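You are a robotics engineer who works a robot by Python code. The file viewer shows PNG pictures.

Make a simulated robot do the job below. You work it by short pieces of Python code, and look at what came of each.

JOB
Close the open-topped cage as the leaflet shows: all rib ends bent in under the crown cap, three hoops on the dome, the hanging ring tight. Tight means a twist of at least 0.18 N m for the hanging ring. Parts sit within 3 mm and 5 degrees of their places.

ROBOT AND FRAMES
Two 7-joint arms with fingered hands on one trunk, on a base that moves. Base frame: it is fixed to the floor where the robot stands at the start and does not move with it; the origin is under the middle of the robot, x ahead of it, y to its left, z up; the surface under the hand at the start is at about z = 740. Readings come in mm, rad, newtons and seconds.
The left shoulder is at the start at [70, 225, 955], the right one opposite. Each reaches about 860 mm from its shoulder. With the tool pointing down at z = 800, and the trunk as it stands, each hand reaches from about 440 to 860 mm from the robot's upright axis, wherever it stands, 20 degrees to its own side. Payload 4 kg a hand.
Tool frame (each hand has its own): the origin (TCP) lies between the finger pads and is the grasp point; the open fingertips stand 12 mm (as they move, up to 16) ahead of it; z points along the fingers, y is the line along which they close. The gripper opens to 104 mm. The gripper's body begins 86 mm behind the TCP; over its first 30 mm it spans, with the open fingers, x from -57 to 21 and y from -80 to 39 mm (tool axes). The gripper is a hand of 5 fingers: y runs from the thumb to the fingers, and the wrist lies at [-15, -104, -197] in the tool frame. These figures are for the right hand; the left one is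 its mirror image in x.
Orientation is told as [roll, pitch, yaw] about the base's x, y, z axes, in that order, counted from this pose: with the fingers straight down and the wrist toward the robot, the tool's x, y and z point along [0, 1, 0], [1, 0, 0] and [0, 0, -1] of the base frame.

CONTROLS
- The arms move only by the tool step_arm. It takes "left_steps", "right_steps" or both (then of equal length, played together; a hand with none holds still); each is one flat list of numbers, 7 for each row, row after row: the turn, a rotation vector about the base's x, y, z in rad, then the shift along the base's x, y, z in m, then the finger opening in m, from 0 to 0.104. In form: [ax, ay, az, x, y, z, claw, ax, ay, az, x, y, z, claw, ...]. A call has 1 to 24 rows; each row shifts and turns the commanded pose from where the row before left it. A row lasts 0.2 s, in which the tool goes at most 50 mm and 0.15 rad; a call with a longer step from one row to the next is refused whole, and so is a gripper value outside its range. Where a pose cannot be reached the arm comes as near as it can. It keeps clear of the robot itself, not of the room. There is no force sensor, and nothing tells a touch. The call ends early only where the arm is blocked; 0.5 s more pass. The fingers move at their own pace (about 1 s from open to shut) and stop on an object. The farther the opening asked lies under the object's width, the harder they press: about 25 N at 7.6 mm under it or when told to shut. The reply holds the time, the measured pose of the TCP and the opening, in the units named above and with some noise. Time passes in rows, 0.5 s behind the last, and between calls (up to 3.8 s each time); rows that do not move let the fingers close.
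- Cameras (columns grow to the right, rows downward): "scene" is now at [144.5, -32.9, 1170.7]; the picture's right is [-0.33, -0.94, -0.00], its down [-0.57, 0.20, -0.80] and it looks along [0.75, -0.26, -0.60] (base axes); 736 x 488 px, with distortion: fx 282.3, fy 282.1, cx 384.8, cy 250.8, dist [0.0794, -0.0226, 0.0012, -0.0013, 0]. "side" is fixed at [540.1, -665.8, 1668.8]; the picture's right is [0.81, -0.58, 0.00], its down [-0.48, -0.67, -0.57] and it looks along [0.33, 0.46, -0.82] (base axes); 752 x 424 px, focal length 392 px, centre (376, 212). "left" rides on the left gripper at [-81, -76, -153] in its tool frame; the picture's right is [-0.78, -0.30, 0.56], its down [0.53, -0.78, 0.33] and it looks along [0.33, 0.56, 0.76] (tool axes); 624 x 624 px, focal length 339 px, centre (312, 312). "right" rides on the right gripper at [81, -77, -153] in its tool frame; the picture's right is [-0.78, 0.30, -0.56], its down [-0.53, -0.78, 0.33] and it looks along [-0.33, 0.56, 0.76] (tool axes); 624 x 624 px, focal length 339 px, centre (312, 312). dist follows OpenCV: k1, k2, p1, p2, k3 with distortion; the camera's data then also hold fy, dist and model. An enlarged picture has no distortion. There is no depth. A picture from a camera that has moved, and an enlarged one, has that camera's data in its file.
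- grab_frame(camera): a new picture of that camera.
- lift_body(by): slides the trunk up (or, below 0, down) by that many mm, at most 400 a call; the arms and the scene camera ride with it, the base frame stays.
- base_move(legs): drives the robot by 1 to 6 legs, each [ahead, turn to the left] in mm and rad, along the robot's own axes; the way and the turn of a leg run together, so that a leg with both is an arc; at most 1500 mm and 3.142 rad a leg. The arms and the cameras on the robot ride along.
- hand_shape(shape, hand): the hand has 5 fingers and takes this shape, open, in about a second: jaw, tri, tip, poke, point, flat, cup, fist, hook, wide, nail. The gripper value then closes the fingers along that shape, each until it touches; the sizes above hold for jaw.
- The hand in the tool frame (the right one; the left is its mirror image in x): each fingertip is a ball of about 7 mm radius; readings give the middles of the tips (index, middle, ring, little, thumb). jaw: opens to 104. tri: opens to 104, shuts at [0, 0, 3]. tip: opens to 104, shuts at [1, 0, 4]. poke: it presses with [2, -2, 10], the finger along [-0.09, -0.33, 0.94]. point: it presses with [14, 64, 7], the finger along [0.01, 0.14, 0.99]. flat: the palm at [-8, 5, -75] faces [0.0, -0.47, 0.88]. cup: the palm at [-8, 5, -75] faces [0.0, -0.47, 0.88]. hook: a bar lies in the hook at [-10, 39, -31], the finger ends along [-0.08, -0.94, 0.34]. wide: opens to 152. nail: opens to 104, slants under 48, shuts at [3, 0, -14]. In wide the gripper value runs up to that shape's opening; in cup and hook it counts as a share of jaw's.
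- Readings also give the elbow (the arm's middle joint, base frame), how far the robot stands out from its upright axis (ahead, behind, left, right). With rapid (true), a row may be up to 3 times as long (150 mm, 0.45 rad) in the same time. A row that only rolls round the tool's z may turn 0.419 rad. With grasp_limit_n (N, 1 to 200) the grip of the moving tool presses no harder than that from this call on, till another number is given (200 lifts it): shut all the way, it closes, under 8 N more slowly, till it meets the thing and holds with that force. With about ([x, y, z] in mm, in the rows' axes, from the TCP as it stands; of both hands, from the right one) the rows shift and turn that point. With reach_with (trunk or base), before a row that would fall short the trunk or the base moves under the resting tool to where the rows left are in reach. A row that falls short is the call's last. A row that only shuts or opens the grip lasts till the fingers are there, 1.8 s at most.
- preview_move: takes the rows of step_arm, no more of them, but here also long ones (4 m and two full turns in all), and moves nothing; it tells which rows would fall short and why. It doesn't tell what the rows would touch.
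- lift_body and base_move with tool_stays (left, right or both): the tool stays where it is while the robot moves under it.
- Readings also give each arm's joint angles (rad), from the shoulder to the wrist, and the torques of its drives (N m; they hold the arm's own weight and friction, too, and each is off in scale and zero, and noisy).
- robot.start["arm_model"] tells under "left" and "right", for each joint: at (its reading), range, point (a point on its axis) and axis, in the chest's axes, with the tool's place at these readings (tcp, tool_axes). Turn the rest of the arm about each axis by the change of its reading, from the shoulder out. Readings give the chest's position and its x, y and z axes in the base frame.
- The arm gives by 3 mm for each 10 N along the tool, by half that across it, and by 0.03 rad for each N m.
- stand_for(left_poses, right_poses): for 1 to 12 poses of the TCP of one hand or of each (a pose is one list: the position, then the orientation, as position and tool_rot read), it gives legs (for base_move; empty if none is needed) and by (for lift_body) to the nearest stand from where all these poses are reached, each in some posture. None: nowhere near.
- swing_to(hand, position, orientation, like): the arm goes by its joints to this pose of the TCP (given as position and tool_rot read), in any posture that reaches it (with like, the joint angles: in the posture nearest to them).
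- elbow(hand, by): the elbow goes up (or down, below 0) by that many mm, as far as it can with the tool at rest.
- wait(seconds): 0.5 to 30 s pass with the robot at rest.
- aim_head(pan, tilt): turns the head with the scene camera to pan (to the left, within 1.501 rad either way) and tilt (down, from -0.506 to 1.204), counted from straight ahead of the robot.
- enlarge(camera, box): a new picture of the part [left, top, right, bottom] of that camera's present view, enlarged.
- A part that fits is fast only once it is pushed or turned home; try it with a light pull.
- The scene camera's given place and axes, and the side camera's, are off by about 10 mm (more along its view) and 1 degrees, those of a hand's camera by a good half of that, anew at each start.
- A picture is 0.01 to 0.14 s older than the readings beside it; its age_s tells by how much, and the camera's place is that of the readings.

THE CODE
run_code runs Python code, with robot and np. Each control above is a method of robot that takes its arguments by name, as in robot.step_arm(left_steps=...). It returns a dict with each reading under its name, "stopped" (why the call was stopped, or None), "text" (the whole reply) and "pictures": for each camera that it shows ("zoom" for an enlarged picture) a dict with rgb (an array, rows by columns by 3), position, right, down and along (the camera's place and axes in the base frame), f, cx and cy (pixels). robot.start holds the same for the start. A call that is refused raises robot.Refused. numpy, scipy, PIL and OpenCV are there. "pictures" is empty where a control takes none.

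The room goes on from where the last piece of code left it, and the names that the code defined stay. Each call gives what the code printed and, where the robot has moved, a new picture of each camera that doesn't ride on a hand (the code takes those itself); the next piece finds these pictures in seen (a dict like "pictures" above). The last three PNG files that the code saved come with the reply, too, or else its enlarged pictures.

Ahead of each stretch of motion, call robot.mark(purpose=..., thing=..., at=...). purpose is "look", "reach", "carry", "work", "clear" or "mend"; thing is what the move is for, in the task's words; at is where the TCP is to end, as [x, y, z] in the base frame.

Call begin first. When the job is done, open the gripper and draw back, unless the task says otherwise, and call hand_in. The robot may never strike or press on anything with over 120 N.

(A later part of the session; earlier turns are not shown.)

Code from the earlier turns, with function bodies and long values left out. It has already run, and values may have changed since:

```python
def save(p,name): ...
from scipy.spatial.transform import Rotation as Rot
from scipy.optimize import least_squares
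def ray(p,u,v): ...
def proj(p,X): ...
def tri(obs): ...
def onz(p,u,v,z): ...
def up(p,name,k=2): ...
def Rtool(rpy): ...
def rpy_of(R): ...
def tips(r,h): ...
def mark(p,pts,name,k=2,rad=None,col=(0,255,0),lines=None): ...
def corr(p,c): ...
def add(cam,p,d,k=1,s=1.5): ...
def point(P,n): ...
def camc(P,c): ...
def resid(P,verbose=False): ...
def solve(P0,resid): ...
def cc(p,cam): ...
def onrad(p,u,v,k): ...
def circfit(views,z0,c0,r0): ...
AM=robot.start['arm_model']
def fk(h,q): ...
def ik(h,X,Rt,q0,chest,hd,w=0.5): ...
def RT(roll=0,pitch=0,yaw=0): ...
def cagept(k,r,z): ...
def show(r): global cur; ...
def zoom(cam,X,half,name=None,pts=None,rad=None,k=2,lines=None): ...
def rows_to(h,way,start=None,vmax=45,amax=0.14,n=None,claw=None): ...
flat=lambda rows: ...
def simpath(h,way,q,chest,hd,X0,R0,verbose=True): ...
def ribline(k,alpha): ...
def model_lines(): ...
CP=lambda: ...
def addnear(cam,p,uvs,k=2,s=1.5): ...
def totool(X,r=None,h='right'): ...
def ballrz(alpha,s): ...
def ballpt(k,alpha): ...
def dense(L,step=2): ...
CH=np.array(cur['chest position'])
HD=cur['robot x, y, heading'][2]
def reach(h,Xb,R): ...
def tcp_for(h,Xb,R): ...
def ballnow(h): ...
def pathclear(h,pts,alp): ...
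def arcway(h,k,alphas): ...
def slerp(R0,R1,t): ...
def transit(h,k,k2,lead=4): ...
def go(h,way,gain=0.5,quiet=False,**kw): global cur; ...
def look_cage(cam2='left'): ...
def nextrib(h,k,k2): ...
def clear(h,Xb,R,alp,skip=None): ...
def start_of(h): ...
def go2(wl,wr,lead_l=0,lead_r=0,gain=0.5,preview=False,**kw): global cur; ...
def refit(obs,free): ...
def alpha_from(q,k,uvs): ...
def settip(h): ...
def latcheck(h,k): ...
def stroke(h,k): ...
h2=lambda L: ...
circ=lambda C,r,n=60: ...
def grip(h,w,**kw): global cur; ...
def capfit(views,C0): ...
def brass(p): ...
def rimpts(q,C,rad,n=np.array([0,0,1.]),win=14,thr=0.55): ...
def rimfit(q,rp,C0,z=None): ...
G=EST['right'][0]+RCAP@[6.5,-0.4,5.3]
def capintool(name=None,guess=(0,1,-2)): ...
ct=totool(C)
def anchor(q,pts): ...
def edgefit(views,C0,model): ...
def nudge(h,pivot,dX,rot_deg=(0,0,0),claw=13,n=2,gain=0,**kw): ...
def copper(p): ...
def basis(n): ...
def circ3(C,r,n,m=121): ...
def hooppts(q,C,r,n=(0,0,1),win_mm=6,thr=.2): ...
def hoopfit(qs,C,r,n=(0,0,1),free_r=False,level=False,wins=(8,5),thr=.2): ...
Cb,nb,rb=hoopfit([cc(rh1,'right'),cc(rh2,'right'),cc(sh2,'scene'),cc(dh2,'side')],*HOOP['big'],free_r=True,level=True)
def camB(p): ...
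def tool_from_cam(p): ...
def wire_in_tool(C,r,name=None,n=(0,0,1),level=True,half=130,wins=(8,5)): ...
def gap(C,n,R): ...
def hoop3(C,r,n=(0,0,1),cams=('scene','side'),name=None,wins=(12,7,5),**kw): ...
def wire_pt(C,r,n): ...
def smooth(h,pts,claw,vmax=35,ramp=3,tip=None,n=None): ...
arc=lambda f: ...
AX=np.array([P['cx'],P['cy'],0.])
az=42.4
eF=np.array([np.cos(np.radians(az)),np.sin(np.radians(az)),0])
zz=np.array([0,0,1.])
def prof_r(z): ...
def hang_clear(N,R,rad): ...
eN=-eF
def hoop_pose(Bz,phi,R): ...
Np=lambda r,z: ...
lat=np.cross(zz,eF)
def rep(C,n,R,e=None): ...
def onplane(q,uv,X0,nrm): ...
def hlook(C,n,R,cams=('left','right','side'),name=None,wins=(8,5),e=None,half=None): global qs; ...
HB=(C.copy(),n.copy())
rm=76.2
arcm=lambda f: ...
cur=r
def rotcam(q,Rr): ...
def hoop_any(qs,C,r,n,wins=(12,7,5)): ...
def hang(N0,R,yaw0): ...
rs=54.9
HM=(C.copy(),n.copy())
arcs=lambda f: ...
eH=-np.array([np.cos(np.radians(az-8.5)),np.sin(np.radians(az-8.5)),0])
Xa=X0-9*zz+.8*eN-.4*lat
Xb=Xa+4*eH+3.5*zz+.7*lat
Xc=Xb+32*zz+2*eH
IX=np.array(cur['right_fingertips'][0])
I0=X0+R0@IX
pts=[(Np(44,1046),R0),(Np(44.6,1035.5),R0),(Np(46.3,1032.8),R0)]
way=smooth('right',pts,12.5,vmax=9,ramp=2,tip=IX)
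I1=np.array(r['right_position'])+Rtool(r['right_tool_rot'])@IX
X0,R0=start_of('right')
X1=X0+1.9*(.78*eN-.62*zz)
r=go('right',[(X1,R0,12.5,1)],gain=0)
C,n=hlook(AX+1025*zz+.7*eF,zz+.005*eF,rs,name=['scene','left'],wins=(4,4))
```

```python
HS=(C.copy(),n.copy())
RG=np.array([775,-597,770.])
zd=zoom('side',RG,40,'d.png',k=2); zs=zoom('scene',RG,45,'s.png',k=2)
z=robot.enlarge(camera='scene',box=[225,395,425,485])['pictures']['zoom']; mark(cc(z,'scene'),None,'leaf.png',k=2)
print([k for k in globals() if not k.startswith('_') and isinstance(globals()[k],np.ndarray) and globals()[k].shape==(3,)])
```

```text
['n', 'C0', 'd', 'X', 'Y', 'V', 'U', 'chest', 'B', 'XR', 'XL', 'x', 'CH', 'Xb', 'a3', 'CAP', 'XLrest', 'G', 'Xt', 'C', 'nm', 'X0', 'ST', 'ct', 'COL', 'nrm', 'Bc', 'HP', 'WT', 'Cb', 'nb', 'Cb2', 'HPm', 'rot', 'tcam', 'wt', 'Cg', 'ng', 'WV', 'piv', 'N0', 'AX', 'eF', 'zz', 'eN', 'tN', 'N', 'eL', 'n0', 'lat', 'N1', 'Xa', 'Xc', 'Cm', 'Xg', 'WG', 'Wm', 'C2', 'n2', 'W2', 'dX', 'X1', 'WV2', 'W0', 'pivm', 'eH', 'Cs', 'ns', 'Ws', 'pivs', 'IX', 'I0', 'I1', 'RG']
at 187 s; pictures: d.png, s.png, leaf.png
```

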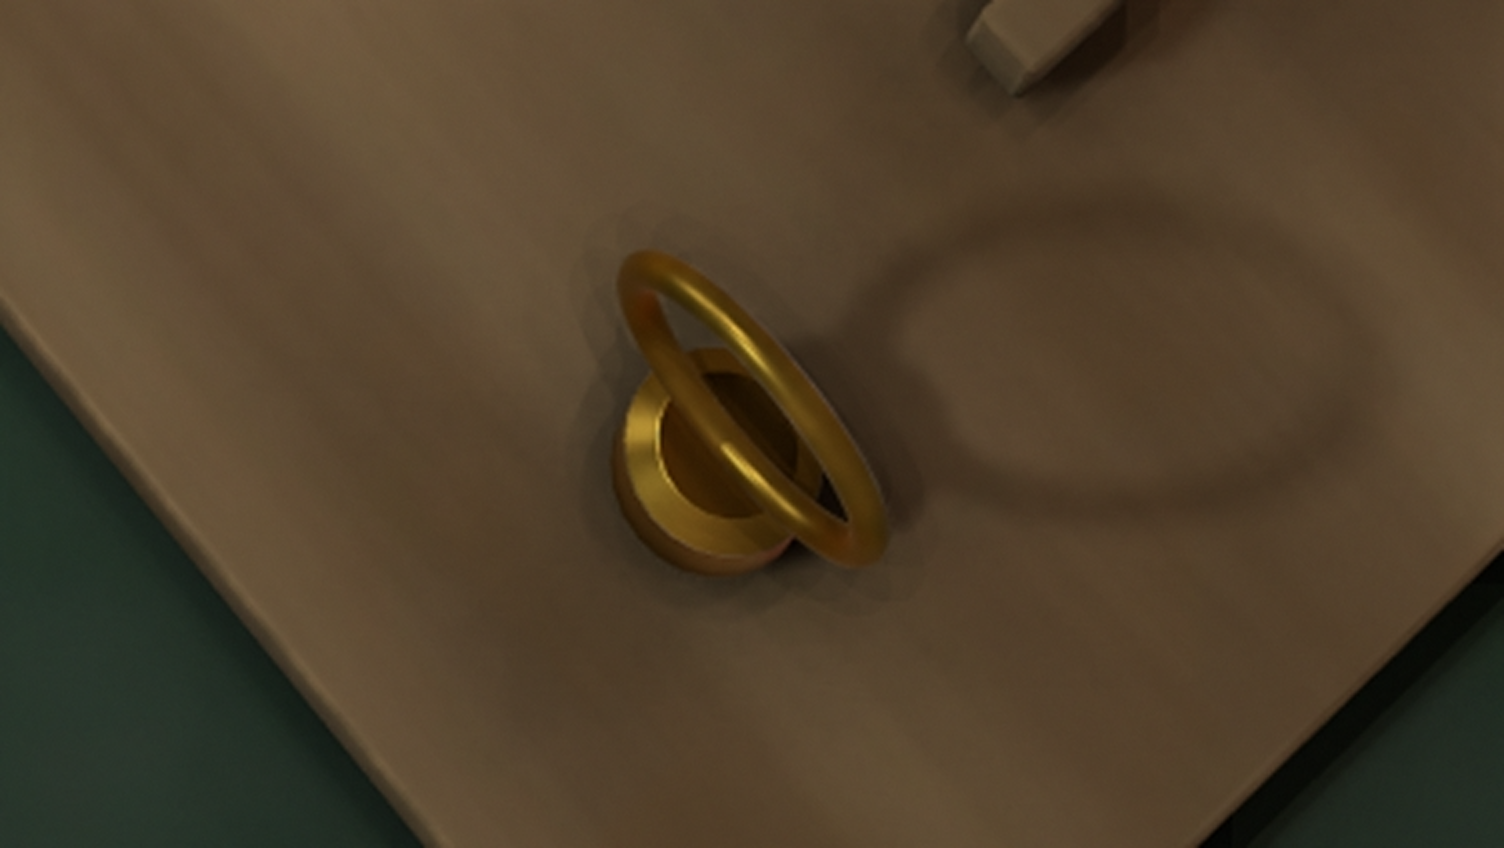

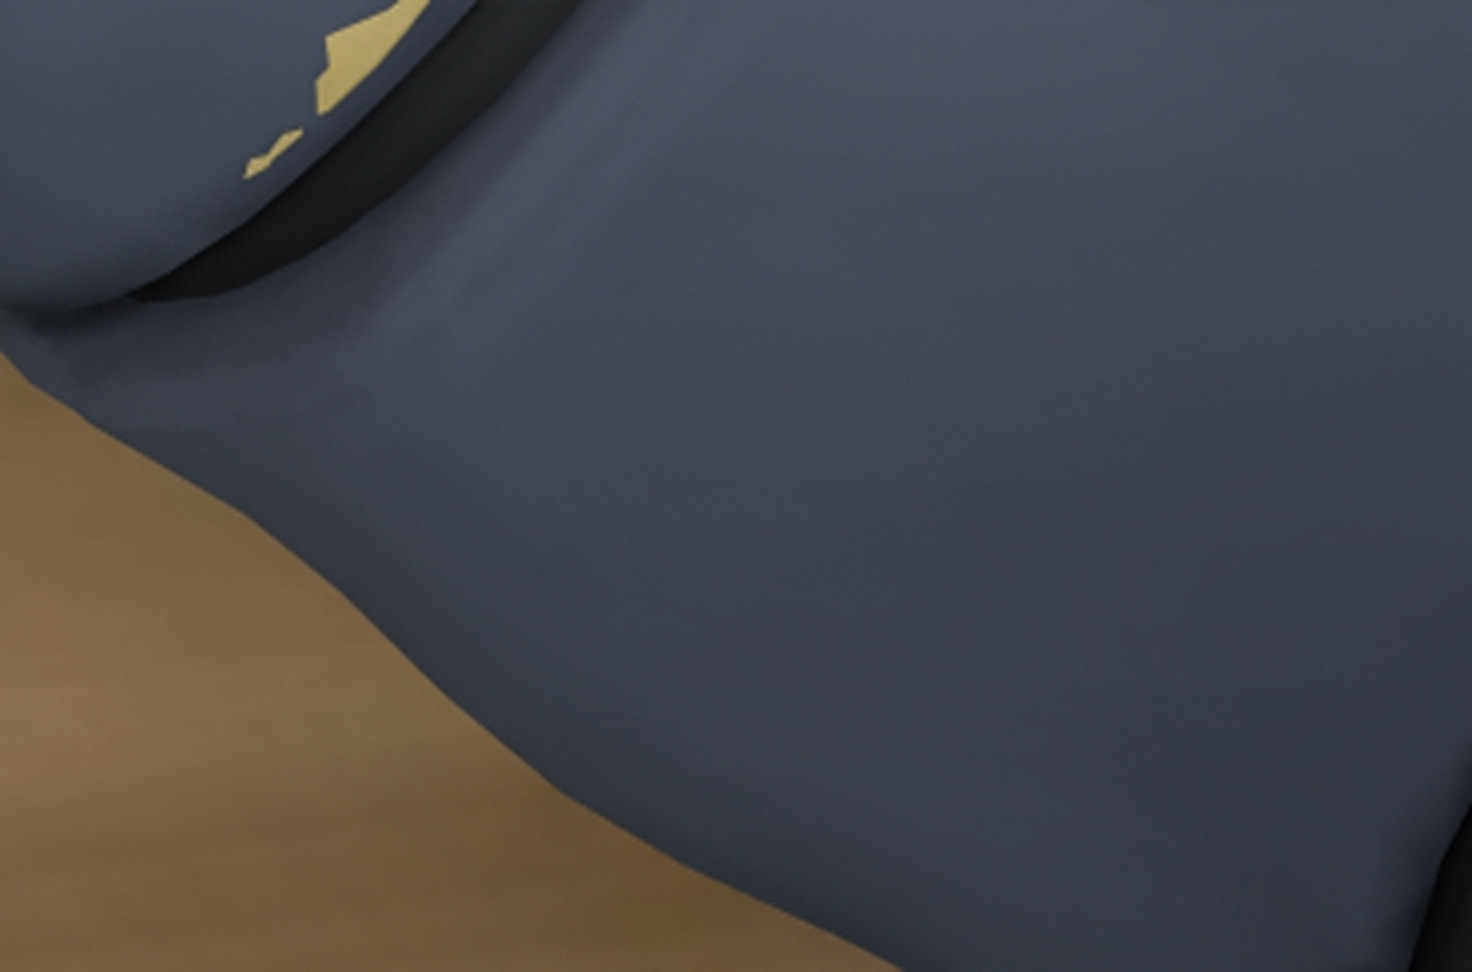

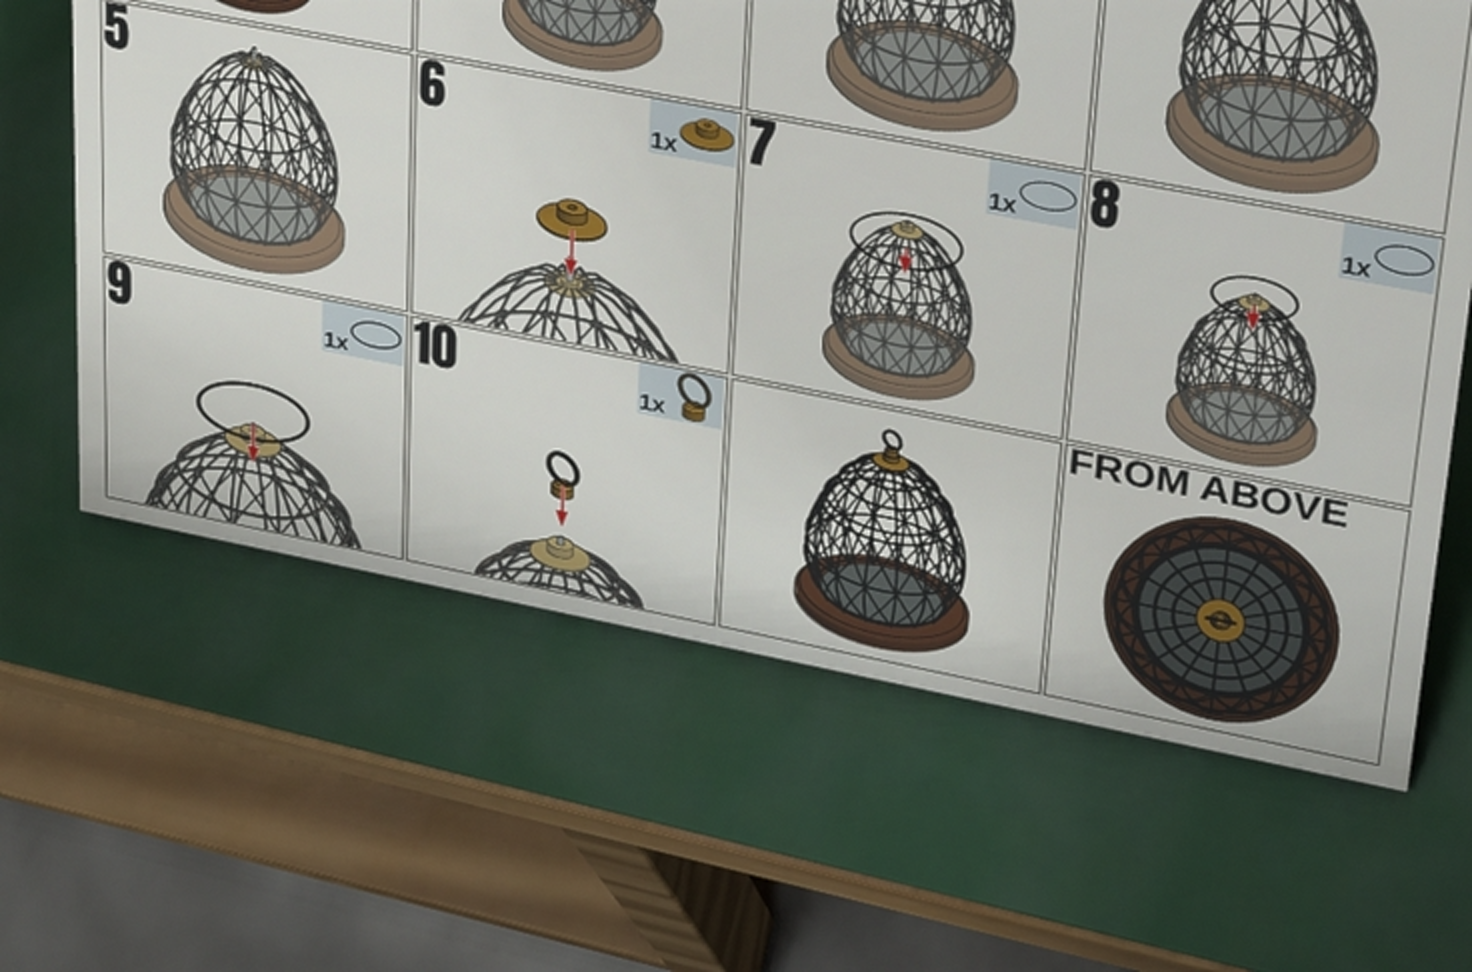

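```python
qd=cc(zd,'side')
def oz(uv,z): return onplane(qd,np.array(uv)/2,z*zz,zz)
a=oz((637,262),777);b=oz((866,556),777); 
a=oz((629,258),777);b=oz((877,560),777); print('eye ends',a,b,np.linalg.norm(a-b),'normal yaw',np.degrees(np.arctan2(*(a-b)[[1,0]]))-90,(a+b)/2)
sh=np.array([oz(u,758) for u in [(623,450),(640,395),(700,349),(660,530),(730,556),(780,538),(822,490)]])
s=least_squares(lambda x:np.linalg.norm(sh[:,:2]-x[:2],axis=1)-x[2],[775,-597,9]); print('shoulder',s.x,s.fun)
sh=np.array([oz(u,761.5) for u in [(660,440),(672,485),(730,519),(705,373),(797,450)]])
s2=least_squares(lambda x:np.linalg.norm(sh[:,:2]-x[:2],axis=1)-x[2],[775,-597,9]); print('top',s2.x,s2.fun)
sh=np.array([oz(u,747.5) for u in [(612,470),(632,535),(670,565),(718,575),(770,560)]])
s3=least_squares(lambda x:np.linalg.norm(sh[:,:2]-x[:2],axis=1)-x[2],[775,-597,9]); print('bottom',s3.x,s3.fun)
print('cap in tool',ct, 'G',G)
# turning range at the crown
X0,R0=start_of('right'); Xc=AX+1075*zz
for y1,y2 in [(110,-70),(120,-60),(100,-80)]:
    way=[(Xc+[-40,-40,50],RT(0,-10,30),40),(Xc+10*zz,RT(0,0,y1),40)]+[(Xc,RT(0,0,y),40) for y in np.linspace(y1,y2,7)]
    rows=rows_to('right',way,start=(X0,R0),n=1)
    print(y1,y2,robot.preview_move(right_steps=flat(rows))['text'][:420])
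q=simpath('right',way,np.array(cur['right_joint angles']),CH,HD,X0,R0)
```

```text
eye ends [ 773.21 -578.44  777.  ] [ 774.52 -613.77  777.  ] 35.34943052056469 normal yaw 2.127819630715777 [ 773.86 -596.1   777.  ]
shoulder [ 773.63 -596.21    9.84] [ 0.16 -0.35  0.07  0.31 -0.1  -0.43  0.34]
top [ 773.58 -596.25    6.92] [-0.17  0.11  0.02  0.09 -0.05]
bottom [ 773.46 -596.16    9.64] [-0.11  0.23 -0.02 -0.22  0.12]
cap in tool [ 2.23  0.6  -2.5 ] G [ 785.73 -472.26  762.55]
110 -70 every row is in reach
right fingertips at the last pose, as now bent (base frame): [[985.0, -15.0, 1071.0], [970.0, -2.0, 1122.0], [954.0, -4.0, 1130.0], [943.0, -7.0, 1137.0], [975.0, 12.0, 1072.0]]
120 -60 right hand would fall short: row 2, 3 (row 2: the arm is stretched; short by 4.0 mm and 0.07 rad; another posture of the arm reaches the last pose; with reach_with the robot looks for a place from which the rows are in reach)
right fingertips at the last pose, as now bent (base frame): [[987.0, -14.0, 1071.0], [970.0, -3.0, 1122.0], [955.0, -9.0, 1130.0], [944.0, -14.0, 1137.0], [973.0, 11.0, 1072.0]]
100 -80 every row is in reach
right fingertips at the last pose, as now bent (base frame): [[982.0, -15.0, 1071.0], [971.0, 0.0, 1122.0], [954.0, 0.0, 1130.0], [942.0, -1.0, 1137.0], [978.0, 12.0, 1072.0]]
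[ 941.  -43. 1125.] 0.0 [ 1.    0.75 -0.74  1.78  0.88 -1.29  0.42] elb [ 657. -345. 1166.] wr [ 829. -124. 1301.]
[ 981.   -3. 1085.] 0.0 [ 1.34  0.31 -0.81  0.66  1.51 -1.62 -1.28] elb [ 724. -203. 1230.] wr [1014. -103. 1282.]
[ 981.   -3. 1075.] 0.0 [ 1.32  0.31 -0.81  0.66  1.5  -1.6  -1.29] elb [ 723. -203. 1225.] wr [1014. -103. 1272.]
[ 981.   -3. 1075.] 0.0 [ 1.17  0.48 -0.79  1.12  1.33 -1.36 -0.61] elb [ 703. -259. 1185.] wr [ 959. -106. 1272.]
[ 981.   -3. 1075.] 0.0 [ 1.1   0.53 -0.81  1.38  0.99 -1.3   0.09] elb [ 692. -277. 1169.] wr [ 910.  -81. 1272.]
[ 981.   -3. 1075.] 0.0 [ 1.09  0.47 -0.85  1.47  0.63 -1.47  0.69] elb [ 694. -259. 1162.] wr [ 880.  -35. 1272.]
[ 981.   -3. 1075.] 0.0 [ 1.12  0.34 -0.88  1.39  0.38 -1.75  1.15] elb [ 704. -215. 1164.] wr [ 877.   19. 1272.]
[ 981.   -3. 1075.] 0.0 [ 1.18  0.17 -0.88  1.15  0.23 -1.98  1.53] elb [ 710. -158. 1177.] wr [ 902.   68. 1272.]
[ 981.   -3. 1075.] 0.0 [ 1.47  0.07 -1.38  0.72  0.81 -1.99  2.09] elb [ 724. -117. 1261.] wr [ 948.   98. 1272.]
at 187 s; pictures: scene, side
```

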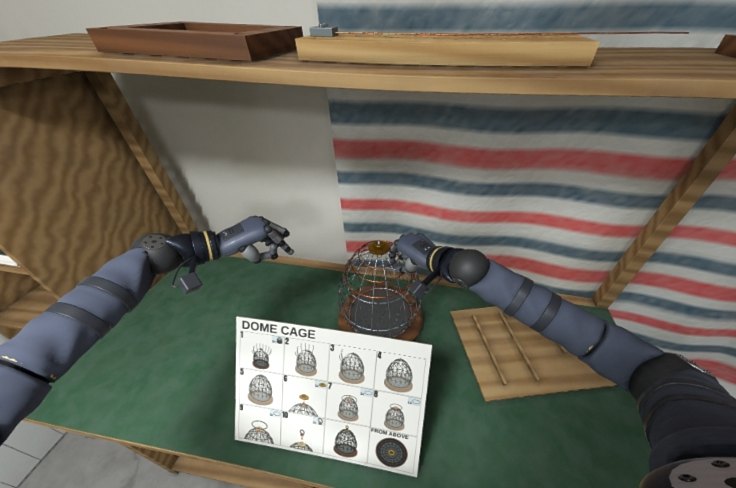

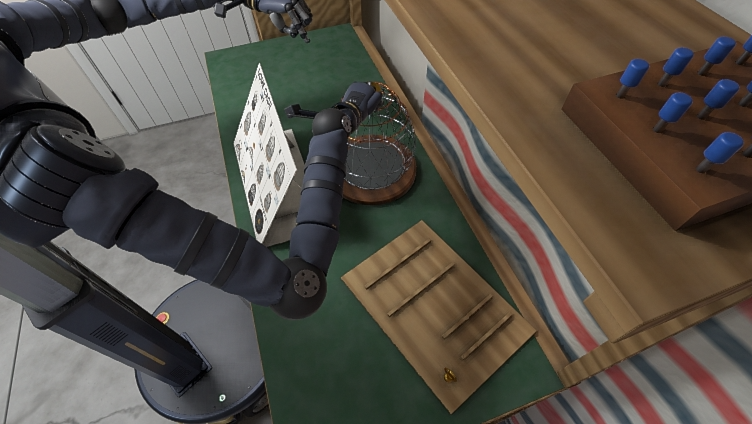

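```python
RG=np.array([773.6,-596.2,747.5]); X0,R0=start_of('right')
for yw,ym,mid in [(2,15,[850,-300,1010]),(-8,0,[860,-300,1020]),(-15,-5,[860,-300,1020]),(2,5,[900,-330,980])]:
    Rr=RT(0,0,yw)
    w1=[(X0+25*zz,R0),(X0+[-15,-45,45],RT(0,-27,31)),(mid,RT(0,-12,ym)),([790,-530,900],RT(0,-2,yw)),(RG+80*zz,Rr),(RG+11*zz,Rr),(RG+80*zz,Rr),([810,-480,950],RT(0,0,yw+3)),([900,-220,1100],RT(0,0,15)),(AX+1100*zz,RT(0,0,28))]
    print(yw); q=simpath('right',w1,np.array(cur['right_joint angles']),CH,HD,X0,R0)
```

```text
2
[ 934.  -43. 1053.] 0.0 [ 0.59  0.86 -0.67  1.91  0.59 -0.7   0.48] elb [ 583. -389. 1113.] wr [ 786. -161. 1172.]
[ 919.  -88. 1073.] 0.0 [ 0.58  1.   -0.62  2.    0.68 -0.76  0.52] elb [ 567. -422. 1141.] wr [ 770. -195. 1202.]
[ 850. -300. 1010.] 0.0 [ 0.22  1.67 -0.65  2.01  0.75 -0.42  0.92] elb [ 476. -499. 1312.] wr [ 716. -351. 1181.]
[ 790. -530.  900.] 0.0 [-0.34  1.78 -0.67  1.46  0.72  0.16  1.16] elb [ 497. -491. 1338.] wr [ 679. -549. 1093.]
[ 774. -596.  828.] 0.1 [-0.18  1.43 -0.62  1.02 -0.33  0.37  1.88] elb [ 469. -496. 1230.] wr [ 670. -615. 1025.]
[ 774. -596.  758.] 0.0 [ 0.05  1.18 -0.69  0.73 -0.48  0.46  1.81] elb [ 480. -469. 1154.] wr [ 670. -615.  956.]
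[ 774. -596.  828.] 0.0 [-0.16  1.43 -0.65  1.02 -0.3   0.37  1.86] elb [ 470. -496. 1231.] wr [ 670. -615. 1025.]
[ 810. -480.  950.] 0.0 [-0.28  1.91 -0.63  1.62 -0.1   0.09  2.04] elb [ 504. -478. 1381.] wr [ 707. -504. 1147.]
[ 900. -220. 1100.] 10.2 [-0.54  2.55 -0.1   1.85 -0.48  0.09  2.98] elb [ 591. -331. 1513.] wr [ 806. -275. 1295.]
[ 981.   -3. 1100.] 54.9 [-1.09  2.55  0.7   1.38 -0.73  0.41  2.98] elb [ 685. -299. 1406.] wr [ 917. -134. 1282.]
-8
[ 934.  -43. 1053.] 0.0 [ 0.59  0.86 -0.67  1.91  0.59 -0.7   0.48] elb [ 583. -389. 1113.] wr [ 786. -161. 1172.]
[ 919.  -88. 1073.] 0.0 [ 0.58  1.   -0.62  2.    0.68 -0.76  0.52] elb [ 567. -422. 1141.] wr [ 770. -195. 1202.]
[ 860. -300. 1020.] 0.0 [ 0.14  1.57 -0.48  2.08  0.58 -0.76  1.19] elb [ 483. -498. 1283.] wr [ 717. -315. 1191.]
[ 790. -530.  900.] 0.0 [-0.04  1.74 -0.87  1.53  0.47 -0.05  1.47] elb [ 478. -497. 1329.] wr [ 678. -529. 1093.]
[ 774. -596.  828.] 0.1 [-0.2   1.47 -0.66  1.12 -0.4   0.2   2.14] elb [ 470. -498. 1243.] wr [ 668. -597. 1025.]
[ 774. -596.  758.] 0.0 [-0.    1.23 -0.72  0.86 -0.54  0.27  2.08] elb [ 474. -476. 1167.] wr [ 668. -597.  956.]
[ 774. -596.  828.] 0.0 [-0.17  1.48 -0.69  1.12 -0.37  0.19  2.12] elb [ 471. -498. 1244.] wr [ 668. -597. 1025.]
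[ 810. -480.  950.] 0.0 [-0.4   1.99 -0.59  1.69 -0.27 -0.06  2.42] elb [ 522. -466. 1398.] wr [ 705. -486. 1147.]
[ 900. -220. 1100.] 10.2 [-0.54  2.55 -0.1   1.85 -0.48  0.09  2.98] elb [ 591. -331. 1513.] wr [ 806. -275. 1295.]
[ 981.   -3. 1100.] 54.9 [-1.09  2.55  0.7   1.38 -0.73  0.41  2.98] elb [ 685. -299. 1406.] wr [ 917. -134. 1282.]
-15
[ 934.  -43. 1053.] 0.0 [ 0.59  0.86 -0.67  1.91  0.59 -0.7   0.48] elb [ 583. -389. 1113.] wr [ 786. -161. 1172.]
[ 919.  -88. 1073.] 0.0 [ 0.58  1.   -0.62  2.    0.68 -0.76  0.52] elb [ 567. -422. 1141.] wr [ 770. -195. 1202.]
[ 860. -300. 1020.] 0.0 [ 0.12  1.51 -0.42  2.1   0.54 -0.89  1.24] elb [ 485. -497. 1265.] wr [ 716. -302. 1191.]
[ 790. -530.  900.] 0.0 [-0.01  1.74 -0.89  1.58  0.43 -0.17  1.6 ] elb [ 477. -497. 1329.] wr [ 679. -516. 1093.]
[ 774. -596.  828.] 0.2 [ 0.18  1.51 -1.1   1.18 -0.53  0.08  2.44] elb [ 479. -497. 1255.] wr [ 669. -584. 1025.]
[ 774. -596.  758.] 0.0 [ 0.09  1.28 -0.92  0.93 -0.52  0.14  2.26] elb [ 482. -480. 1181.] wr [ 669. -584.  956.]
[ 774. -596.  828.] 0.0 [ 0.16  1.51 -1.08  1.18 -0.57  0.08  2.47] elb [ 479. -497. 1255.] wr [ 669. -584. 1025.]
[ 810. -480.  950.] 0.1 [-0.52  2.08 -0.55  1.72 -0.34 -0.17  2.69] elb [ 546. -448. 1413.] wr [ 705. -473. 1147.]
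[ 900. -220. 1100.] 0.4 [-0.54  2.45  0.01  1.87  1.69 -0.23  0.75] elb [ 585. -356. 1498.] wr [ 803. -261. 1297.]
[ 981.   -3. 1100.] 12.2 [-1.13  2.55  0.9   1.5   1.56 -0.61  0.69] elb [ 689. -296. 1398.] wr [ 885.  -78. 1297.]
2
[ 934.  -43. 1053.] 0.0 [ 0.59  0.86 -0.67  1.91  0.59 -0.7   0.48] elb [ 583. -389. 1113.] wr [ 786. -161. 1172.]
[ 919.  -88. 1073.] 0.0 [ 0.58  1.   -0.62  2.    0.68 -0.76  0.52] elb [ 567. -422. 1141.] wr [ 770. -195. 1202.]
[ 900. -330.  980.] 0.0 [ 0.2   1.42 -0.51  1.82  0.73 -0.59  0.83] elb [ 491. -491. 1236.] wr [ 759. -357. 1151.]
[ 790. -530.  900.] 0.0 [-0.41  1.8  -0.63  1.46  0.86  0.18  1.05] elb [ 503. -488. 1342.] wr [ 679. -549. 1093.]
[ 774. -596.  828.] 20.7 [-1.13  1.68  0.    1.18  0.69  0.29  1.16] elb [ 503. -492. 1286.] wr [ 659. -599. 1040.]
[ 774. -596.  758.] 74.4 [-1.13  1.62  0.    1.29  1.17  0.2   0.61] elb [ 487. -497. 1279.] wr [ 634. -575. 1016.]
[ 774. -596.  828.] 46.8 [-1.13  1.68 -0.    1.18  0.69  0.29  1.16] elb [ 503. -492. 1286.] wr [ 659. -599. 1040.]
[ 810. -480.  950.] 0.0 [-0.43  1.99 -0.59  1.62  0.89  0.13  1.13] elb [ 526. -465. 1397.] wr [ 707. -504. 1147.]
[ 900. -220. 1100.] 0.0 [-0.54  2.43  0.03  1.87  1.66 -0.25  0.76] elb [ 584. -362. 1494.] wr [ 803. -261. 1297.]
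[ 981.   -3. 1100.] 12.2 [-1.13  2.55  0.9   1.5   1.56 -0.61  0.69] elb [ 689. -296. 1398.] wr [ 885.  -78. 1297.]
at 187 s; pictures: none, as the robot has not moved
```

```python
def simq(h,way,q,X0,R0):
    lo,hi=np.array(AM[h]['range']).T; ez=[];em=0;mg=9;dq=0
    for w in way:
        X,R=np.array(w[0],float),w[1]; rv=Rot.from_matrix(R@R0.T).as_rotvec(); n=max(1,int(max(np.linalg.norm(X-X0)/20,np.linalg.norm(rv)/.08)))
        for i in range(1,n+1):
            q2,e,pts=ik(h,X0+(X-X0)*i/n,Rot.from_rotvec(rv*i/n).as_matrix()@R0,q,CH,HD,w=1); dq=max(dq,np.abs(q2-q).max()); q=q2; em=max(em,e); ez.append(pts[3][2]); mg=min(mg,(q-lo).min(),(hi-q).min())
        X0,R0=X,R
    return q,round(em,1),round(max(ez)),round(ez[-1]),round(mg,2),round(dq,2)
q0=np.array(cur['right_joint angles']); res=[]
for yw in (2,-8):
  for pm,p2 in [(-25,-18),(-20,-10),(-30,-25)]:
    for ym in (5,20):
        Rr=RT(0,0,yw)
        w1=[(X0+25*zz,R0),(X0+[-15,-45,35],RT(0,-29,31)),([850,-300,990],RT(0,pm,ym)),([790,-520,880],RT(0,p2,yw)),(RG+85*zz,RT(0,-2,yw)),(RG+11*zz,Rr)]
        o=simq('right',w1,q0,X0,R0); print(yw,pm,p2,ym,*o); res.append(o[0])
```

```text
2 -25 -18 5 [-1.13  1.62  0.    1.29  1.17  0.2   0.61] 74.4 1285 1279 0.02 0.44
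2 -25 -18 20 [-1.13  1.62  0.    1.29  1.17  0.2   0.61] 74.4 1285 1279 0.02 0.39
2 -20 -10 5 [ 0.92  1.19 -2.41  0.73  1.01  0.56  1.13] 0.3 1337 1196 0.02 1.38
2 -20 -10 20 [ 0.92  1.19 -2.41  0.73  1.01  0.56  1.13] 0.2 1316 1196 0.02 0.71
2 -30 -25 5 [ 0.05  1.18 -0.69  0.73 -0.49  0.46  1.81] 0.0 1246 1154 0.18 0.38
2 -30 -25 20 [ 0.06  1.19 -0.72  0.73 -0.45  0.46  1.8 ] 0.0 1250 1156 0.15 0.41
-8 -25 -18 5 [ 0.06  1.25 -0.84  0.86 -0.38  0.26  1.98] 0.1 1259 1172 0.11 0.68
-8 -25 -18 20 [ 0.08  1.25 -0.88  0.86 -0.34  0.26  1.95] 0.1 1262 1174 0.11 0.8
-8 -20 -10 5 [ 0.75  1.28 -1.98  0.86  0.84  0.31  1.2 ] 10.4 1337 1203 0.02 1.7
-8 -20 -10 20 [ 0.75  1.28 -1.98  0.86  0.84  0.31  1.2 ] 10.4 1319 1203 0.02 1.7
-8 -30 -25 5 [ 0.05  1.25 -0.83  0.86 -0.4   0.26  1.99] 0.1 1252 1172 0.18 0.6
-8 -30 -25 20 [ 0.08  1.25 -0.87  0.86 -0.34  0.26  1.95] 0.1 1255 1174 0.18 0.71
at 187 s; pictures: none, as the robot has not moved
```

```python
Rr=RT(0,0,2); O3=np.zeros(3)
def plan_out(p2,y2,X2):
    return smooth('right',[(X0+8*zz-1.5*eN,R0),(X0+28*zz-1*eN,R0),(X0+[-15,-45,40],RT(0,-30,31)),([850,-300,990],RT(0,-30,8)),(X2,RT(0,p2,y2)),(RG+80*zz,Rr)],40,vmax=44,ramp=3,tip=O3)
for p2,y2,X2 in [(-25,2,[790,-520,880]),(-25,2,[785,-560,850]),(-22,-5,[785,-560,850]),(-20,-10,[785,-540,850]),(-25,8,[785,-560,850])]:
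    way=plan_out(p2,y2,X2); o=simq('right',way+[(RG+11*zz,Rr)],q0,X0,R0)
    back=[(RG+70*zz,Rr),(X2,RT(0,p2,y2)),([860,-300,1000],RT(0,-28,8)),([940,-100,1110],RT(0,-15,20)),(AX+1110*zz,RT(0,0,28))]
    o2=simq('right',back,o[0],RG+11*zz,Rr)
    print(p2,y2,X2,len(way),*o,'| back',*o2)
```

```text
-25 2 [790, -520, 880] 19 [ 0.04  1.18 -0.67  0.73 -0.5   0.47  1.82] 0.0 1238 1153 0.23 0.39 | back [-1.13  2.55  0.93  1.49  1.58 -0.65  0.66] 9.7 1472 1399 0.02 0.37
-25 2 [785, -560, 850] 20 [ 0.05  1.18 -0.7   0.73 -0.47  0.46  1.81] 0.0 1231 1154 0.29 0.31 | back [-1.13  2.55  0.93  1.49  1.58 -0.65  0.66] 9.7 1472 1399 0.02 0.38
-22 -5 [785, -560, 850] 20 [ 0.05  1.19 -0.71  0.73 -0.46  0.46  1.8 ] 0.0 1233 1155 0.33 0.34 | back [-1.13  2.55  0.93  1.49  1.58 -0.65  0.66] 9.7 1472 1399 0.02 0.38
-20 -10 [785, -540, 850] 19 [ 0.06  1.19 -0.72  0.73 -0.45  0.46  1.8 ] 0.0 1237 1155 0.34 0.41 | back [-1.13  2.55  0.93  1.49  1.58 -0.65  0.66] 9.7 1472 1399 0.02 0.38
-25 8 [785, -560, 850] 20 [ 0.05  1.18 -0.7   0.73 -0.47  0.46  1.81] 0.0 1231 1154 0.25 0.28 | back [ 1.13  0.49 -0.77  1.44  0.83 -1.43  0.33] 0.0 1241 1176 0.23 0.27
at 187 s; pictures: none, as the robot has not moved
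```

```python
way=plan_out(-25,8,[785,-560,850])
way=[(w[0],w[1],12.5 if i<5 else min(80,12.5+(i-4)*6),w[3]) for i,w in enumerate(way)]
print([ (w[0]-X0).round(1) for w in way[:4]], len(rows_to('right',way,start=start_of('right'))))
robot.mark(purpose='reach',thing='hanging ring',at=[float(a) for a in RG+11*zz])
r=go('right',way); print(r['right_joint angles'])
r=robot.hand_shape(shape='tri',hand='right'); cur=r; print(r['right_fingertips'],r['right_position'],r['right_grip_width'])
zr=zoom('right',RG+22*zz,45,'r.png',k=2,pts=[RG,RG+30*zz],lines=[circ(RG,9.8),circ(RG+10.5*zz,9.8)])
for nm_,H,R_ in [('small',HS,rs),('mid',HM,rm),('large',HB,rb)]:
    print(nm_); hlook(H[0],H[1],R_,cams=('side',),wins=(4,4))
```

```text
[array([ 1.1,  1. , 15. ]), array([-1.9, -6.6, 33.7]), array([-17.5, -52.5,  39.8]), array([-30.8, -91.6,  33.9])] 22
right t 191.7 stop None rows 22 at [ 773.9 -596.7  827.5] [0.  0.1 1.6] err [ 0.3 -0.5 -0. ] [-0.    0.11 -0.4 ] w 79.1 elb [ 472. -498. 1233.]
[-0.164, 1.445, -0.654, 1.037, -0.281, 0.36, 1.859]
[[9.3, 58.2, 3.3], [-9.8, 55.9, 3.6], [-24.6, -7.1, -55.4], [-36.1, -7.6, -62.1], [-0.7, -58.6, 1.8]] [774.0, -594.9, 827.9] 96.6
small
hoop [ 981.37   -3.84 1026.6 ] tilt [0.5  0.68] r 54.9 n [97] rms 0.24
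side   off fwd -0.3 lat -1.3 z 1026.6 | tilt fwd 0.8 lat 0.2 tot 0.8 gaps [0.2 0.1 0.3 0.6 1.  1.5 2.  2.4 2.7 2.7 2.6 2.2 1.8 1.3 0.8 0.4]
hoop [ 982.07   -2.51 1025.11] tilt [0.46 0.59] r 54.9 n [92, 101] rms 0.32
scene+side   off fwd 1.1 lat -0.8 z 1025.1 | tilt fwd 0.7 lat 0.1 tot 0.8 gaps [ 0.1 -0.1 -0.3 -0.3 -0.3 -0.2 -0.   0.2  0.5  0.7  0.9  1.   1.   0.8  0.6  0.4]
mid
hoop [ 979.28   -5.37 1001.41] tilt [-0.61 -0.14] r 76.2 n [82] rms 0.38
side   off fwd -2.9 lat -1.0 z 1001.4 | tilt fwd -0.5 lat 0.3 tot 0.6 gaps [-1.  -0.8 -0.3  0.5  1.3  2.1  2.8  3.3  3.4  3.1  2.6  1.8  1.   0.1 -0.5 -0.9]
hoop [980.44  -3.46 999.47] tilt [-0.96 -0.25] r 76.21 n [70, 82] rms 0.35
scene+side   off fwd -0.8 lat -0.4 z 999.5 | tilt fwd -0.9 lat 0.5 tot 1.0 gaps [-0.3 -0.5 -0.6 -0.7 -0.6 -0.4 -0.2  0.1  0.4  0.6  0.7  0.7  0.6  0.5  0.2 -0. ]
large
hoop [979.73  -3.8  965.42] tilt [0.04 1.07] r 97.67 n [83] rms 0.39
side   off fwd -1.5 lat -0.2 z 965.4 | tilt fwd 0.8 lat 0.8 tot 1.1 gaps [-0.8 -0.4  0.1  0.9  1.7  2.4  2.9  3.1  3.1  2.7  2.1  1.4  0.6 -0.1 -0.6 -0.8]
hoop [980.7   -2.01 963.37] tilt [-0.14  1.  ] r 97.68 n [89, 82] rms 0.41
scene+side   off fwd 0.4 lat 0.5 z 963.4 | tilt fwd 0.6 lat 0.8 tot 1.0 gaps [0.4 0.4 0.3 0.3 0.3 0.4 0.4 0.4 0.4 0.4 0.5 0.5 0.5 0.5 0.4 0.4]
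at 193 s; pictures: scene, side, r.png
```

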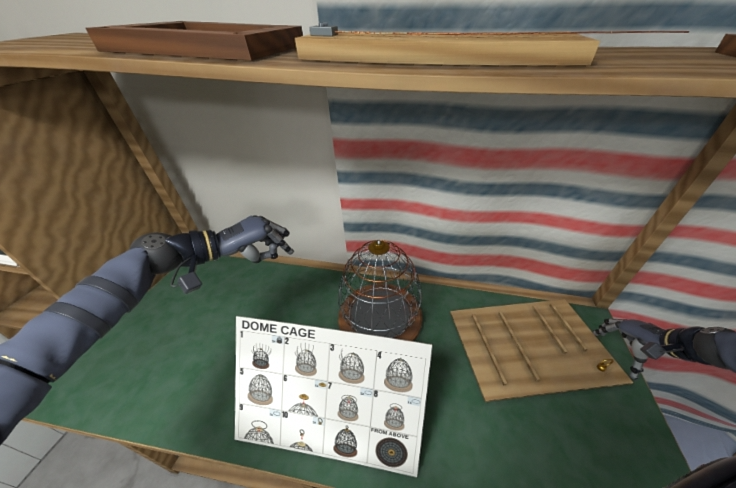

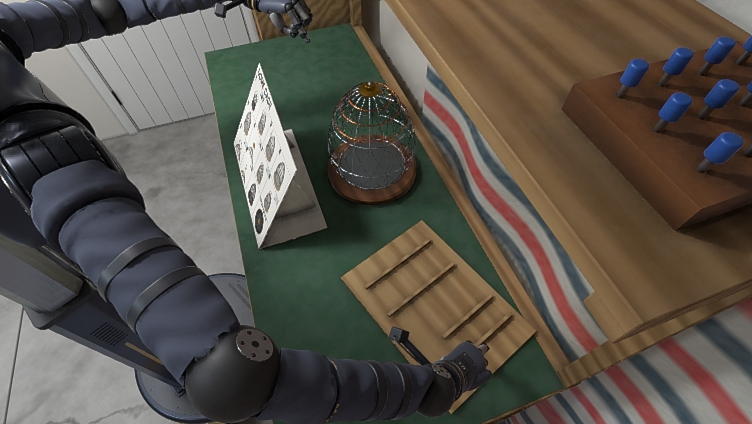

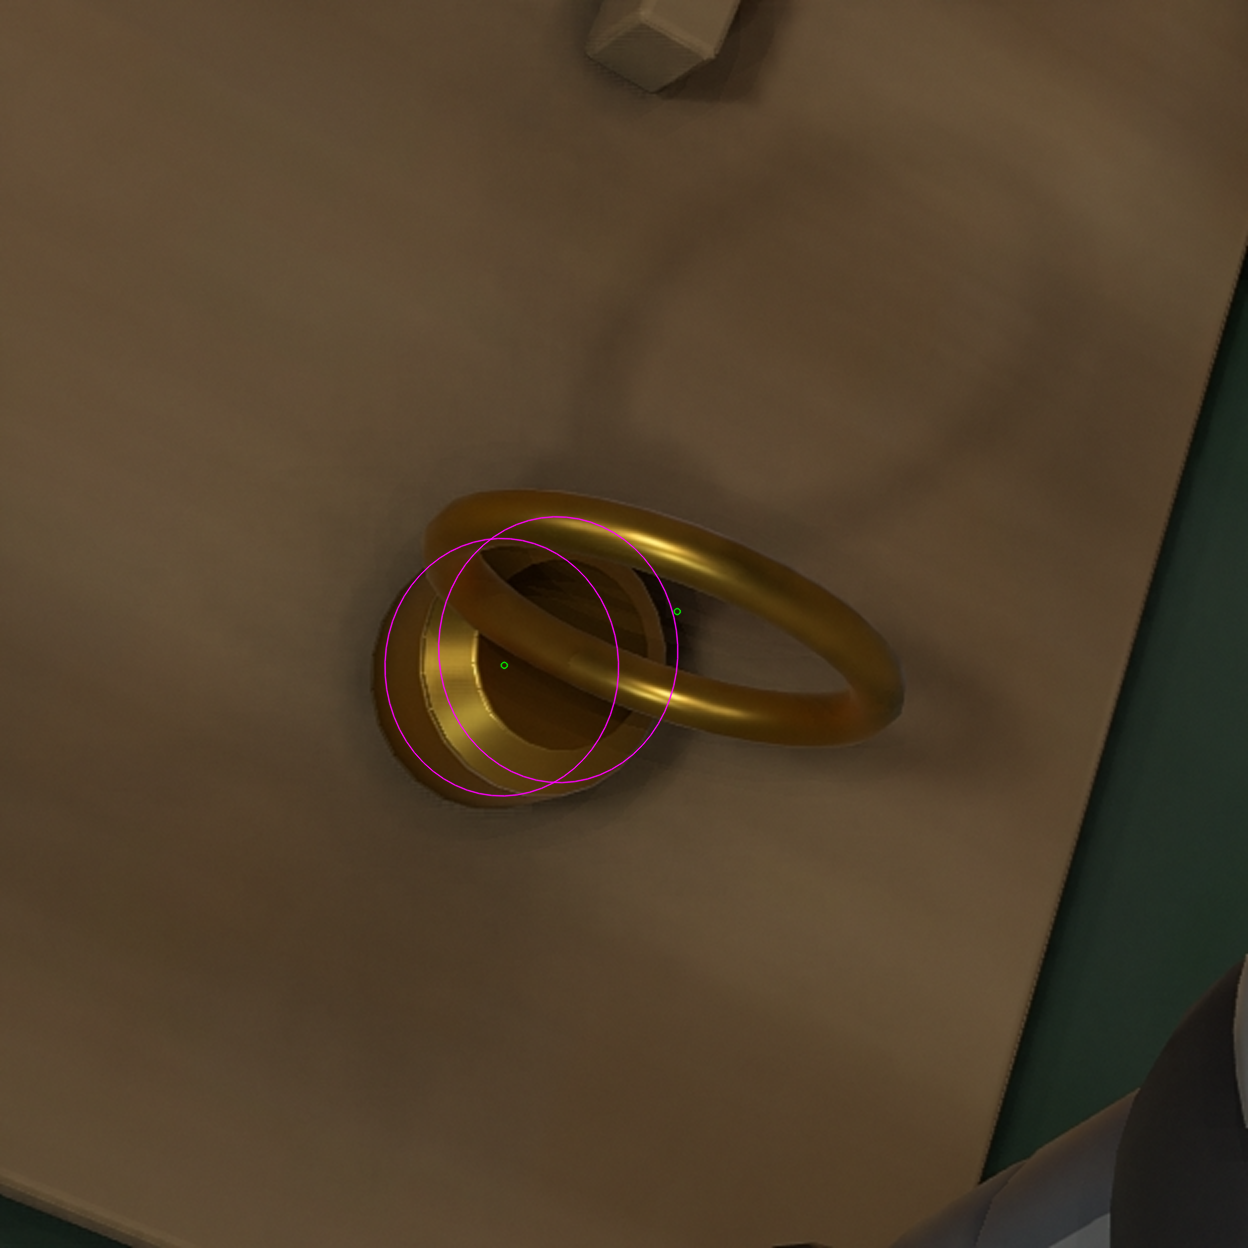

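```python
zs=zoom('scene',RG+22*zz,45,'s0.png',k=2,pts=[RG,RG+30*zz],lines=[circ(RG,9.8),circ(RG+9.7*zz,9.8)])
qr=cc(zr,'right'); Xt,Rt=tool_from_cam(zr)
sh=np.array([onplane(qr,np.array(u)/2,RG+9.7*zz,zz) for u in [(422,660),(436,600),(440,735),(480,778),(545,796),(610,772),(666,650),(650,595)]])
s=least_squares(lambda x:np.linalg.norm(sh[:,:2]-x[:2],axis=1)-x[2],[775,-597,9]); print('shoulder',s.x,s.fun)
nt=Rt.T@(np.r_[s.x[:2],747.5]-Xt); print('nut bottom in tool',nt)
X0,R0=start_of('right'); dX=Rt@(nt-np.array([0.5,1.5,11.5])); X1=X0+dX; print(X0,X1)
X1[2]=.5*(X1[2]+759)
robot.mark(purpose='reach',thing='hanging ring',at=[float(a) for a in X1])
r=go('right',[(X1+58*zz,Rr,70,12),(X1+41*zz,Rr,50,18),(X1+24*zz,Rr,36,18),(X1+10*zz,Rr,32,15),(X1+3*zz,Rr,32,8),(X1,Rr,32,4)],gain=.3); print(r['right_fingertips'])
T=np.array(r['right_position'])+np.array(r['right_fingertips'])[[0,1,4]]@Rtool(r['right_tool_rot']).T
zs=zoom('scene',RG+15*zz,45,'s.png',k=2,pts=T,rad=7); zr=zoom('right',RG+12*zz,40,'r.png',k=2,pts=T,rad=7)
```

```text
shoulder [ 772.55 -595.85    9.96] [-0.03 -0.12  0.12  0.12 -0.03 -0.19  0.09  0.04]
nut bottom in tool [-0.74 -0.17 80.7 ]
[ 773.75 -596.45  827.5 ] [ 772.2  -597.57  758.29]
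right t 194.3 stop None rows 6 at [ 772.9 -595.7  759.4] [ 0.1 -0.1  1.8] err [0.7  1.87 0.75] [ 0.12 -0.05 -0.22] w 33.4 elb [ 482. -472. 1157.]
[[8.0, 21.2, 2.9], [-9.2, 21.5, 3.8], [-24.6, -5.9, -56.9], [-35.7, -8.2, -62.2], [-0.8, -23.1, 2.4]]
at 194 s; pictures: scene, side, s0.png, s.png, r.png
```

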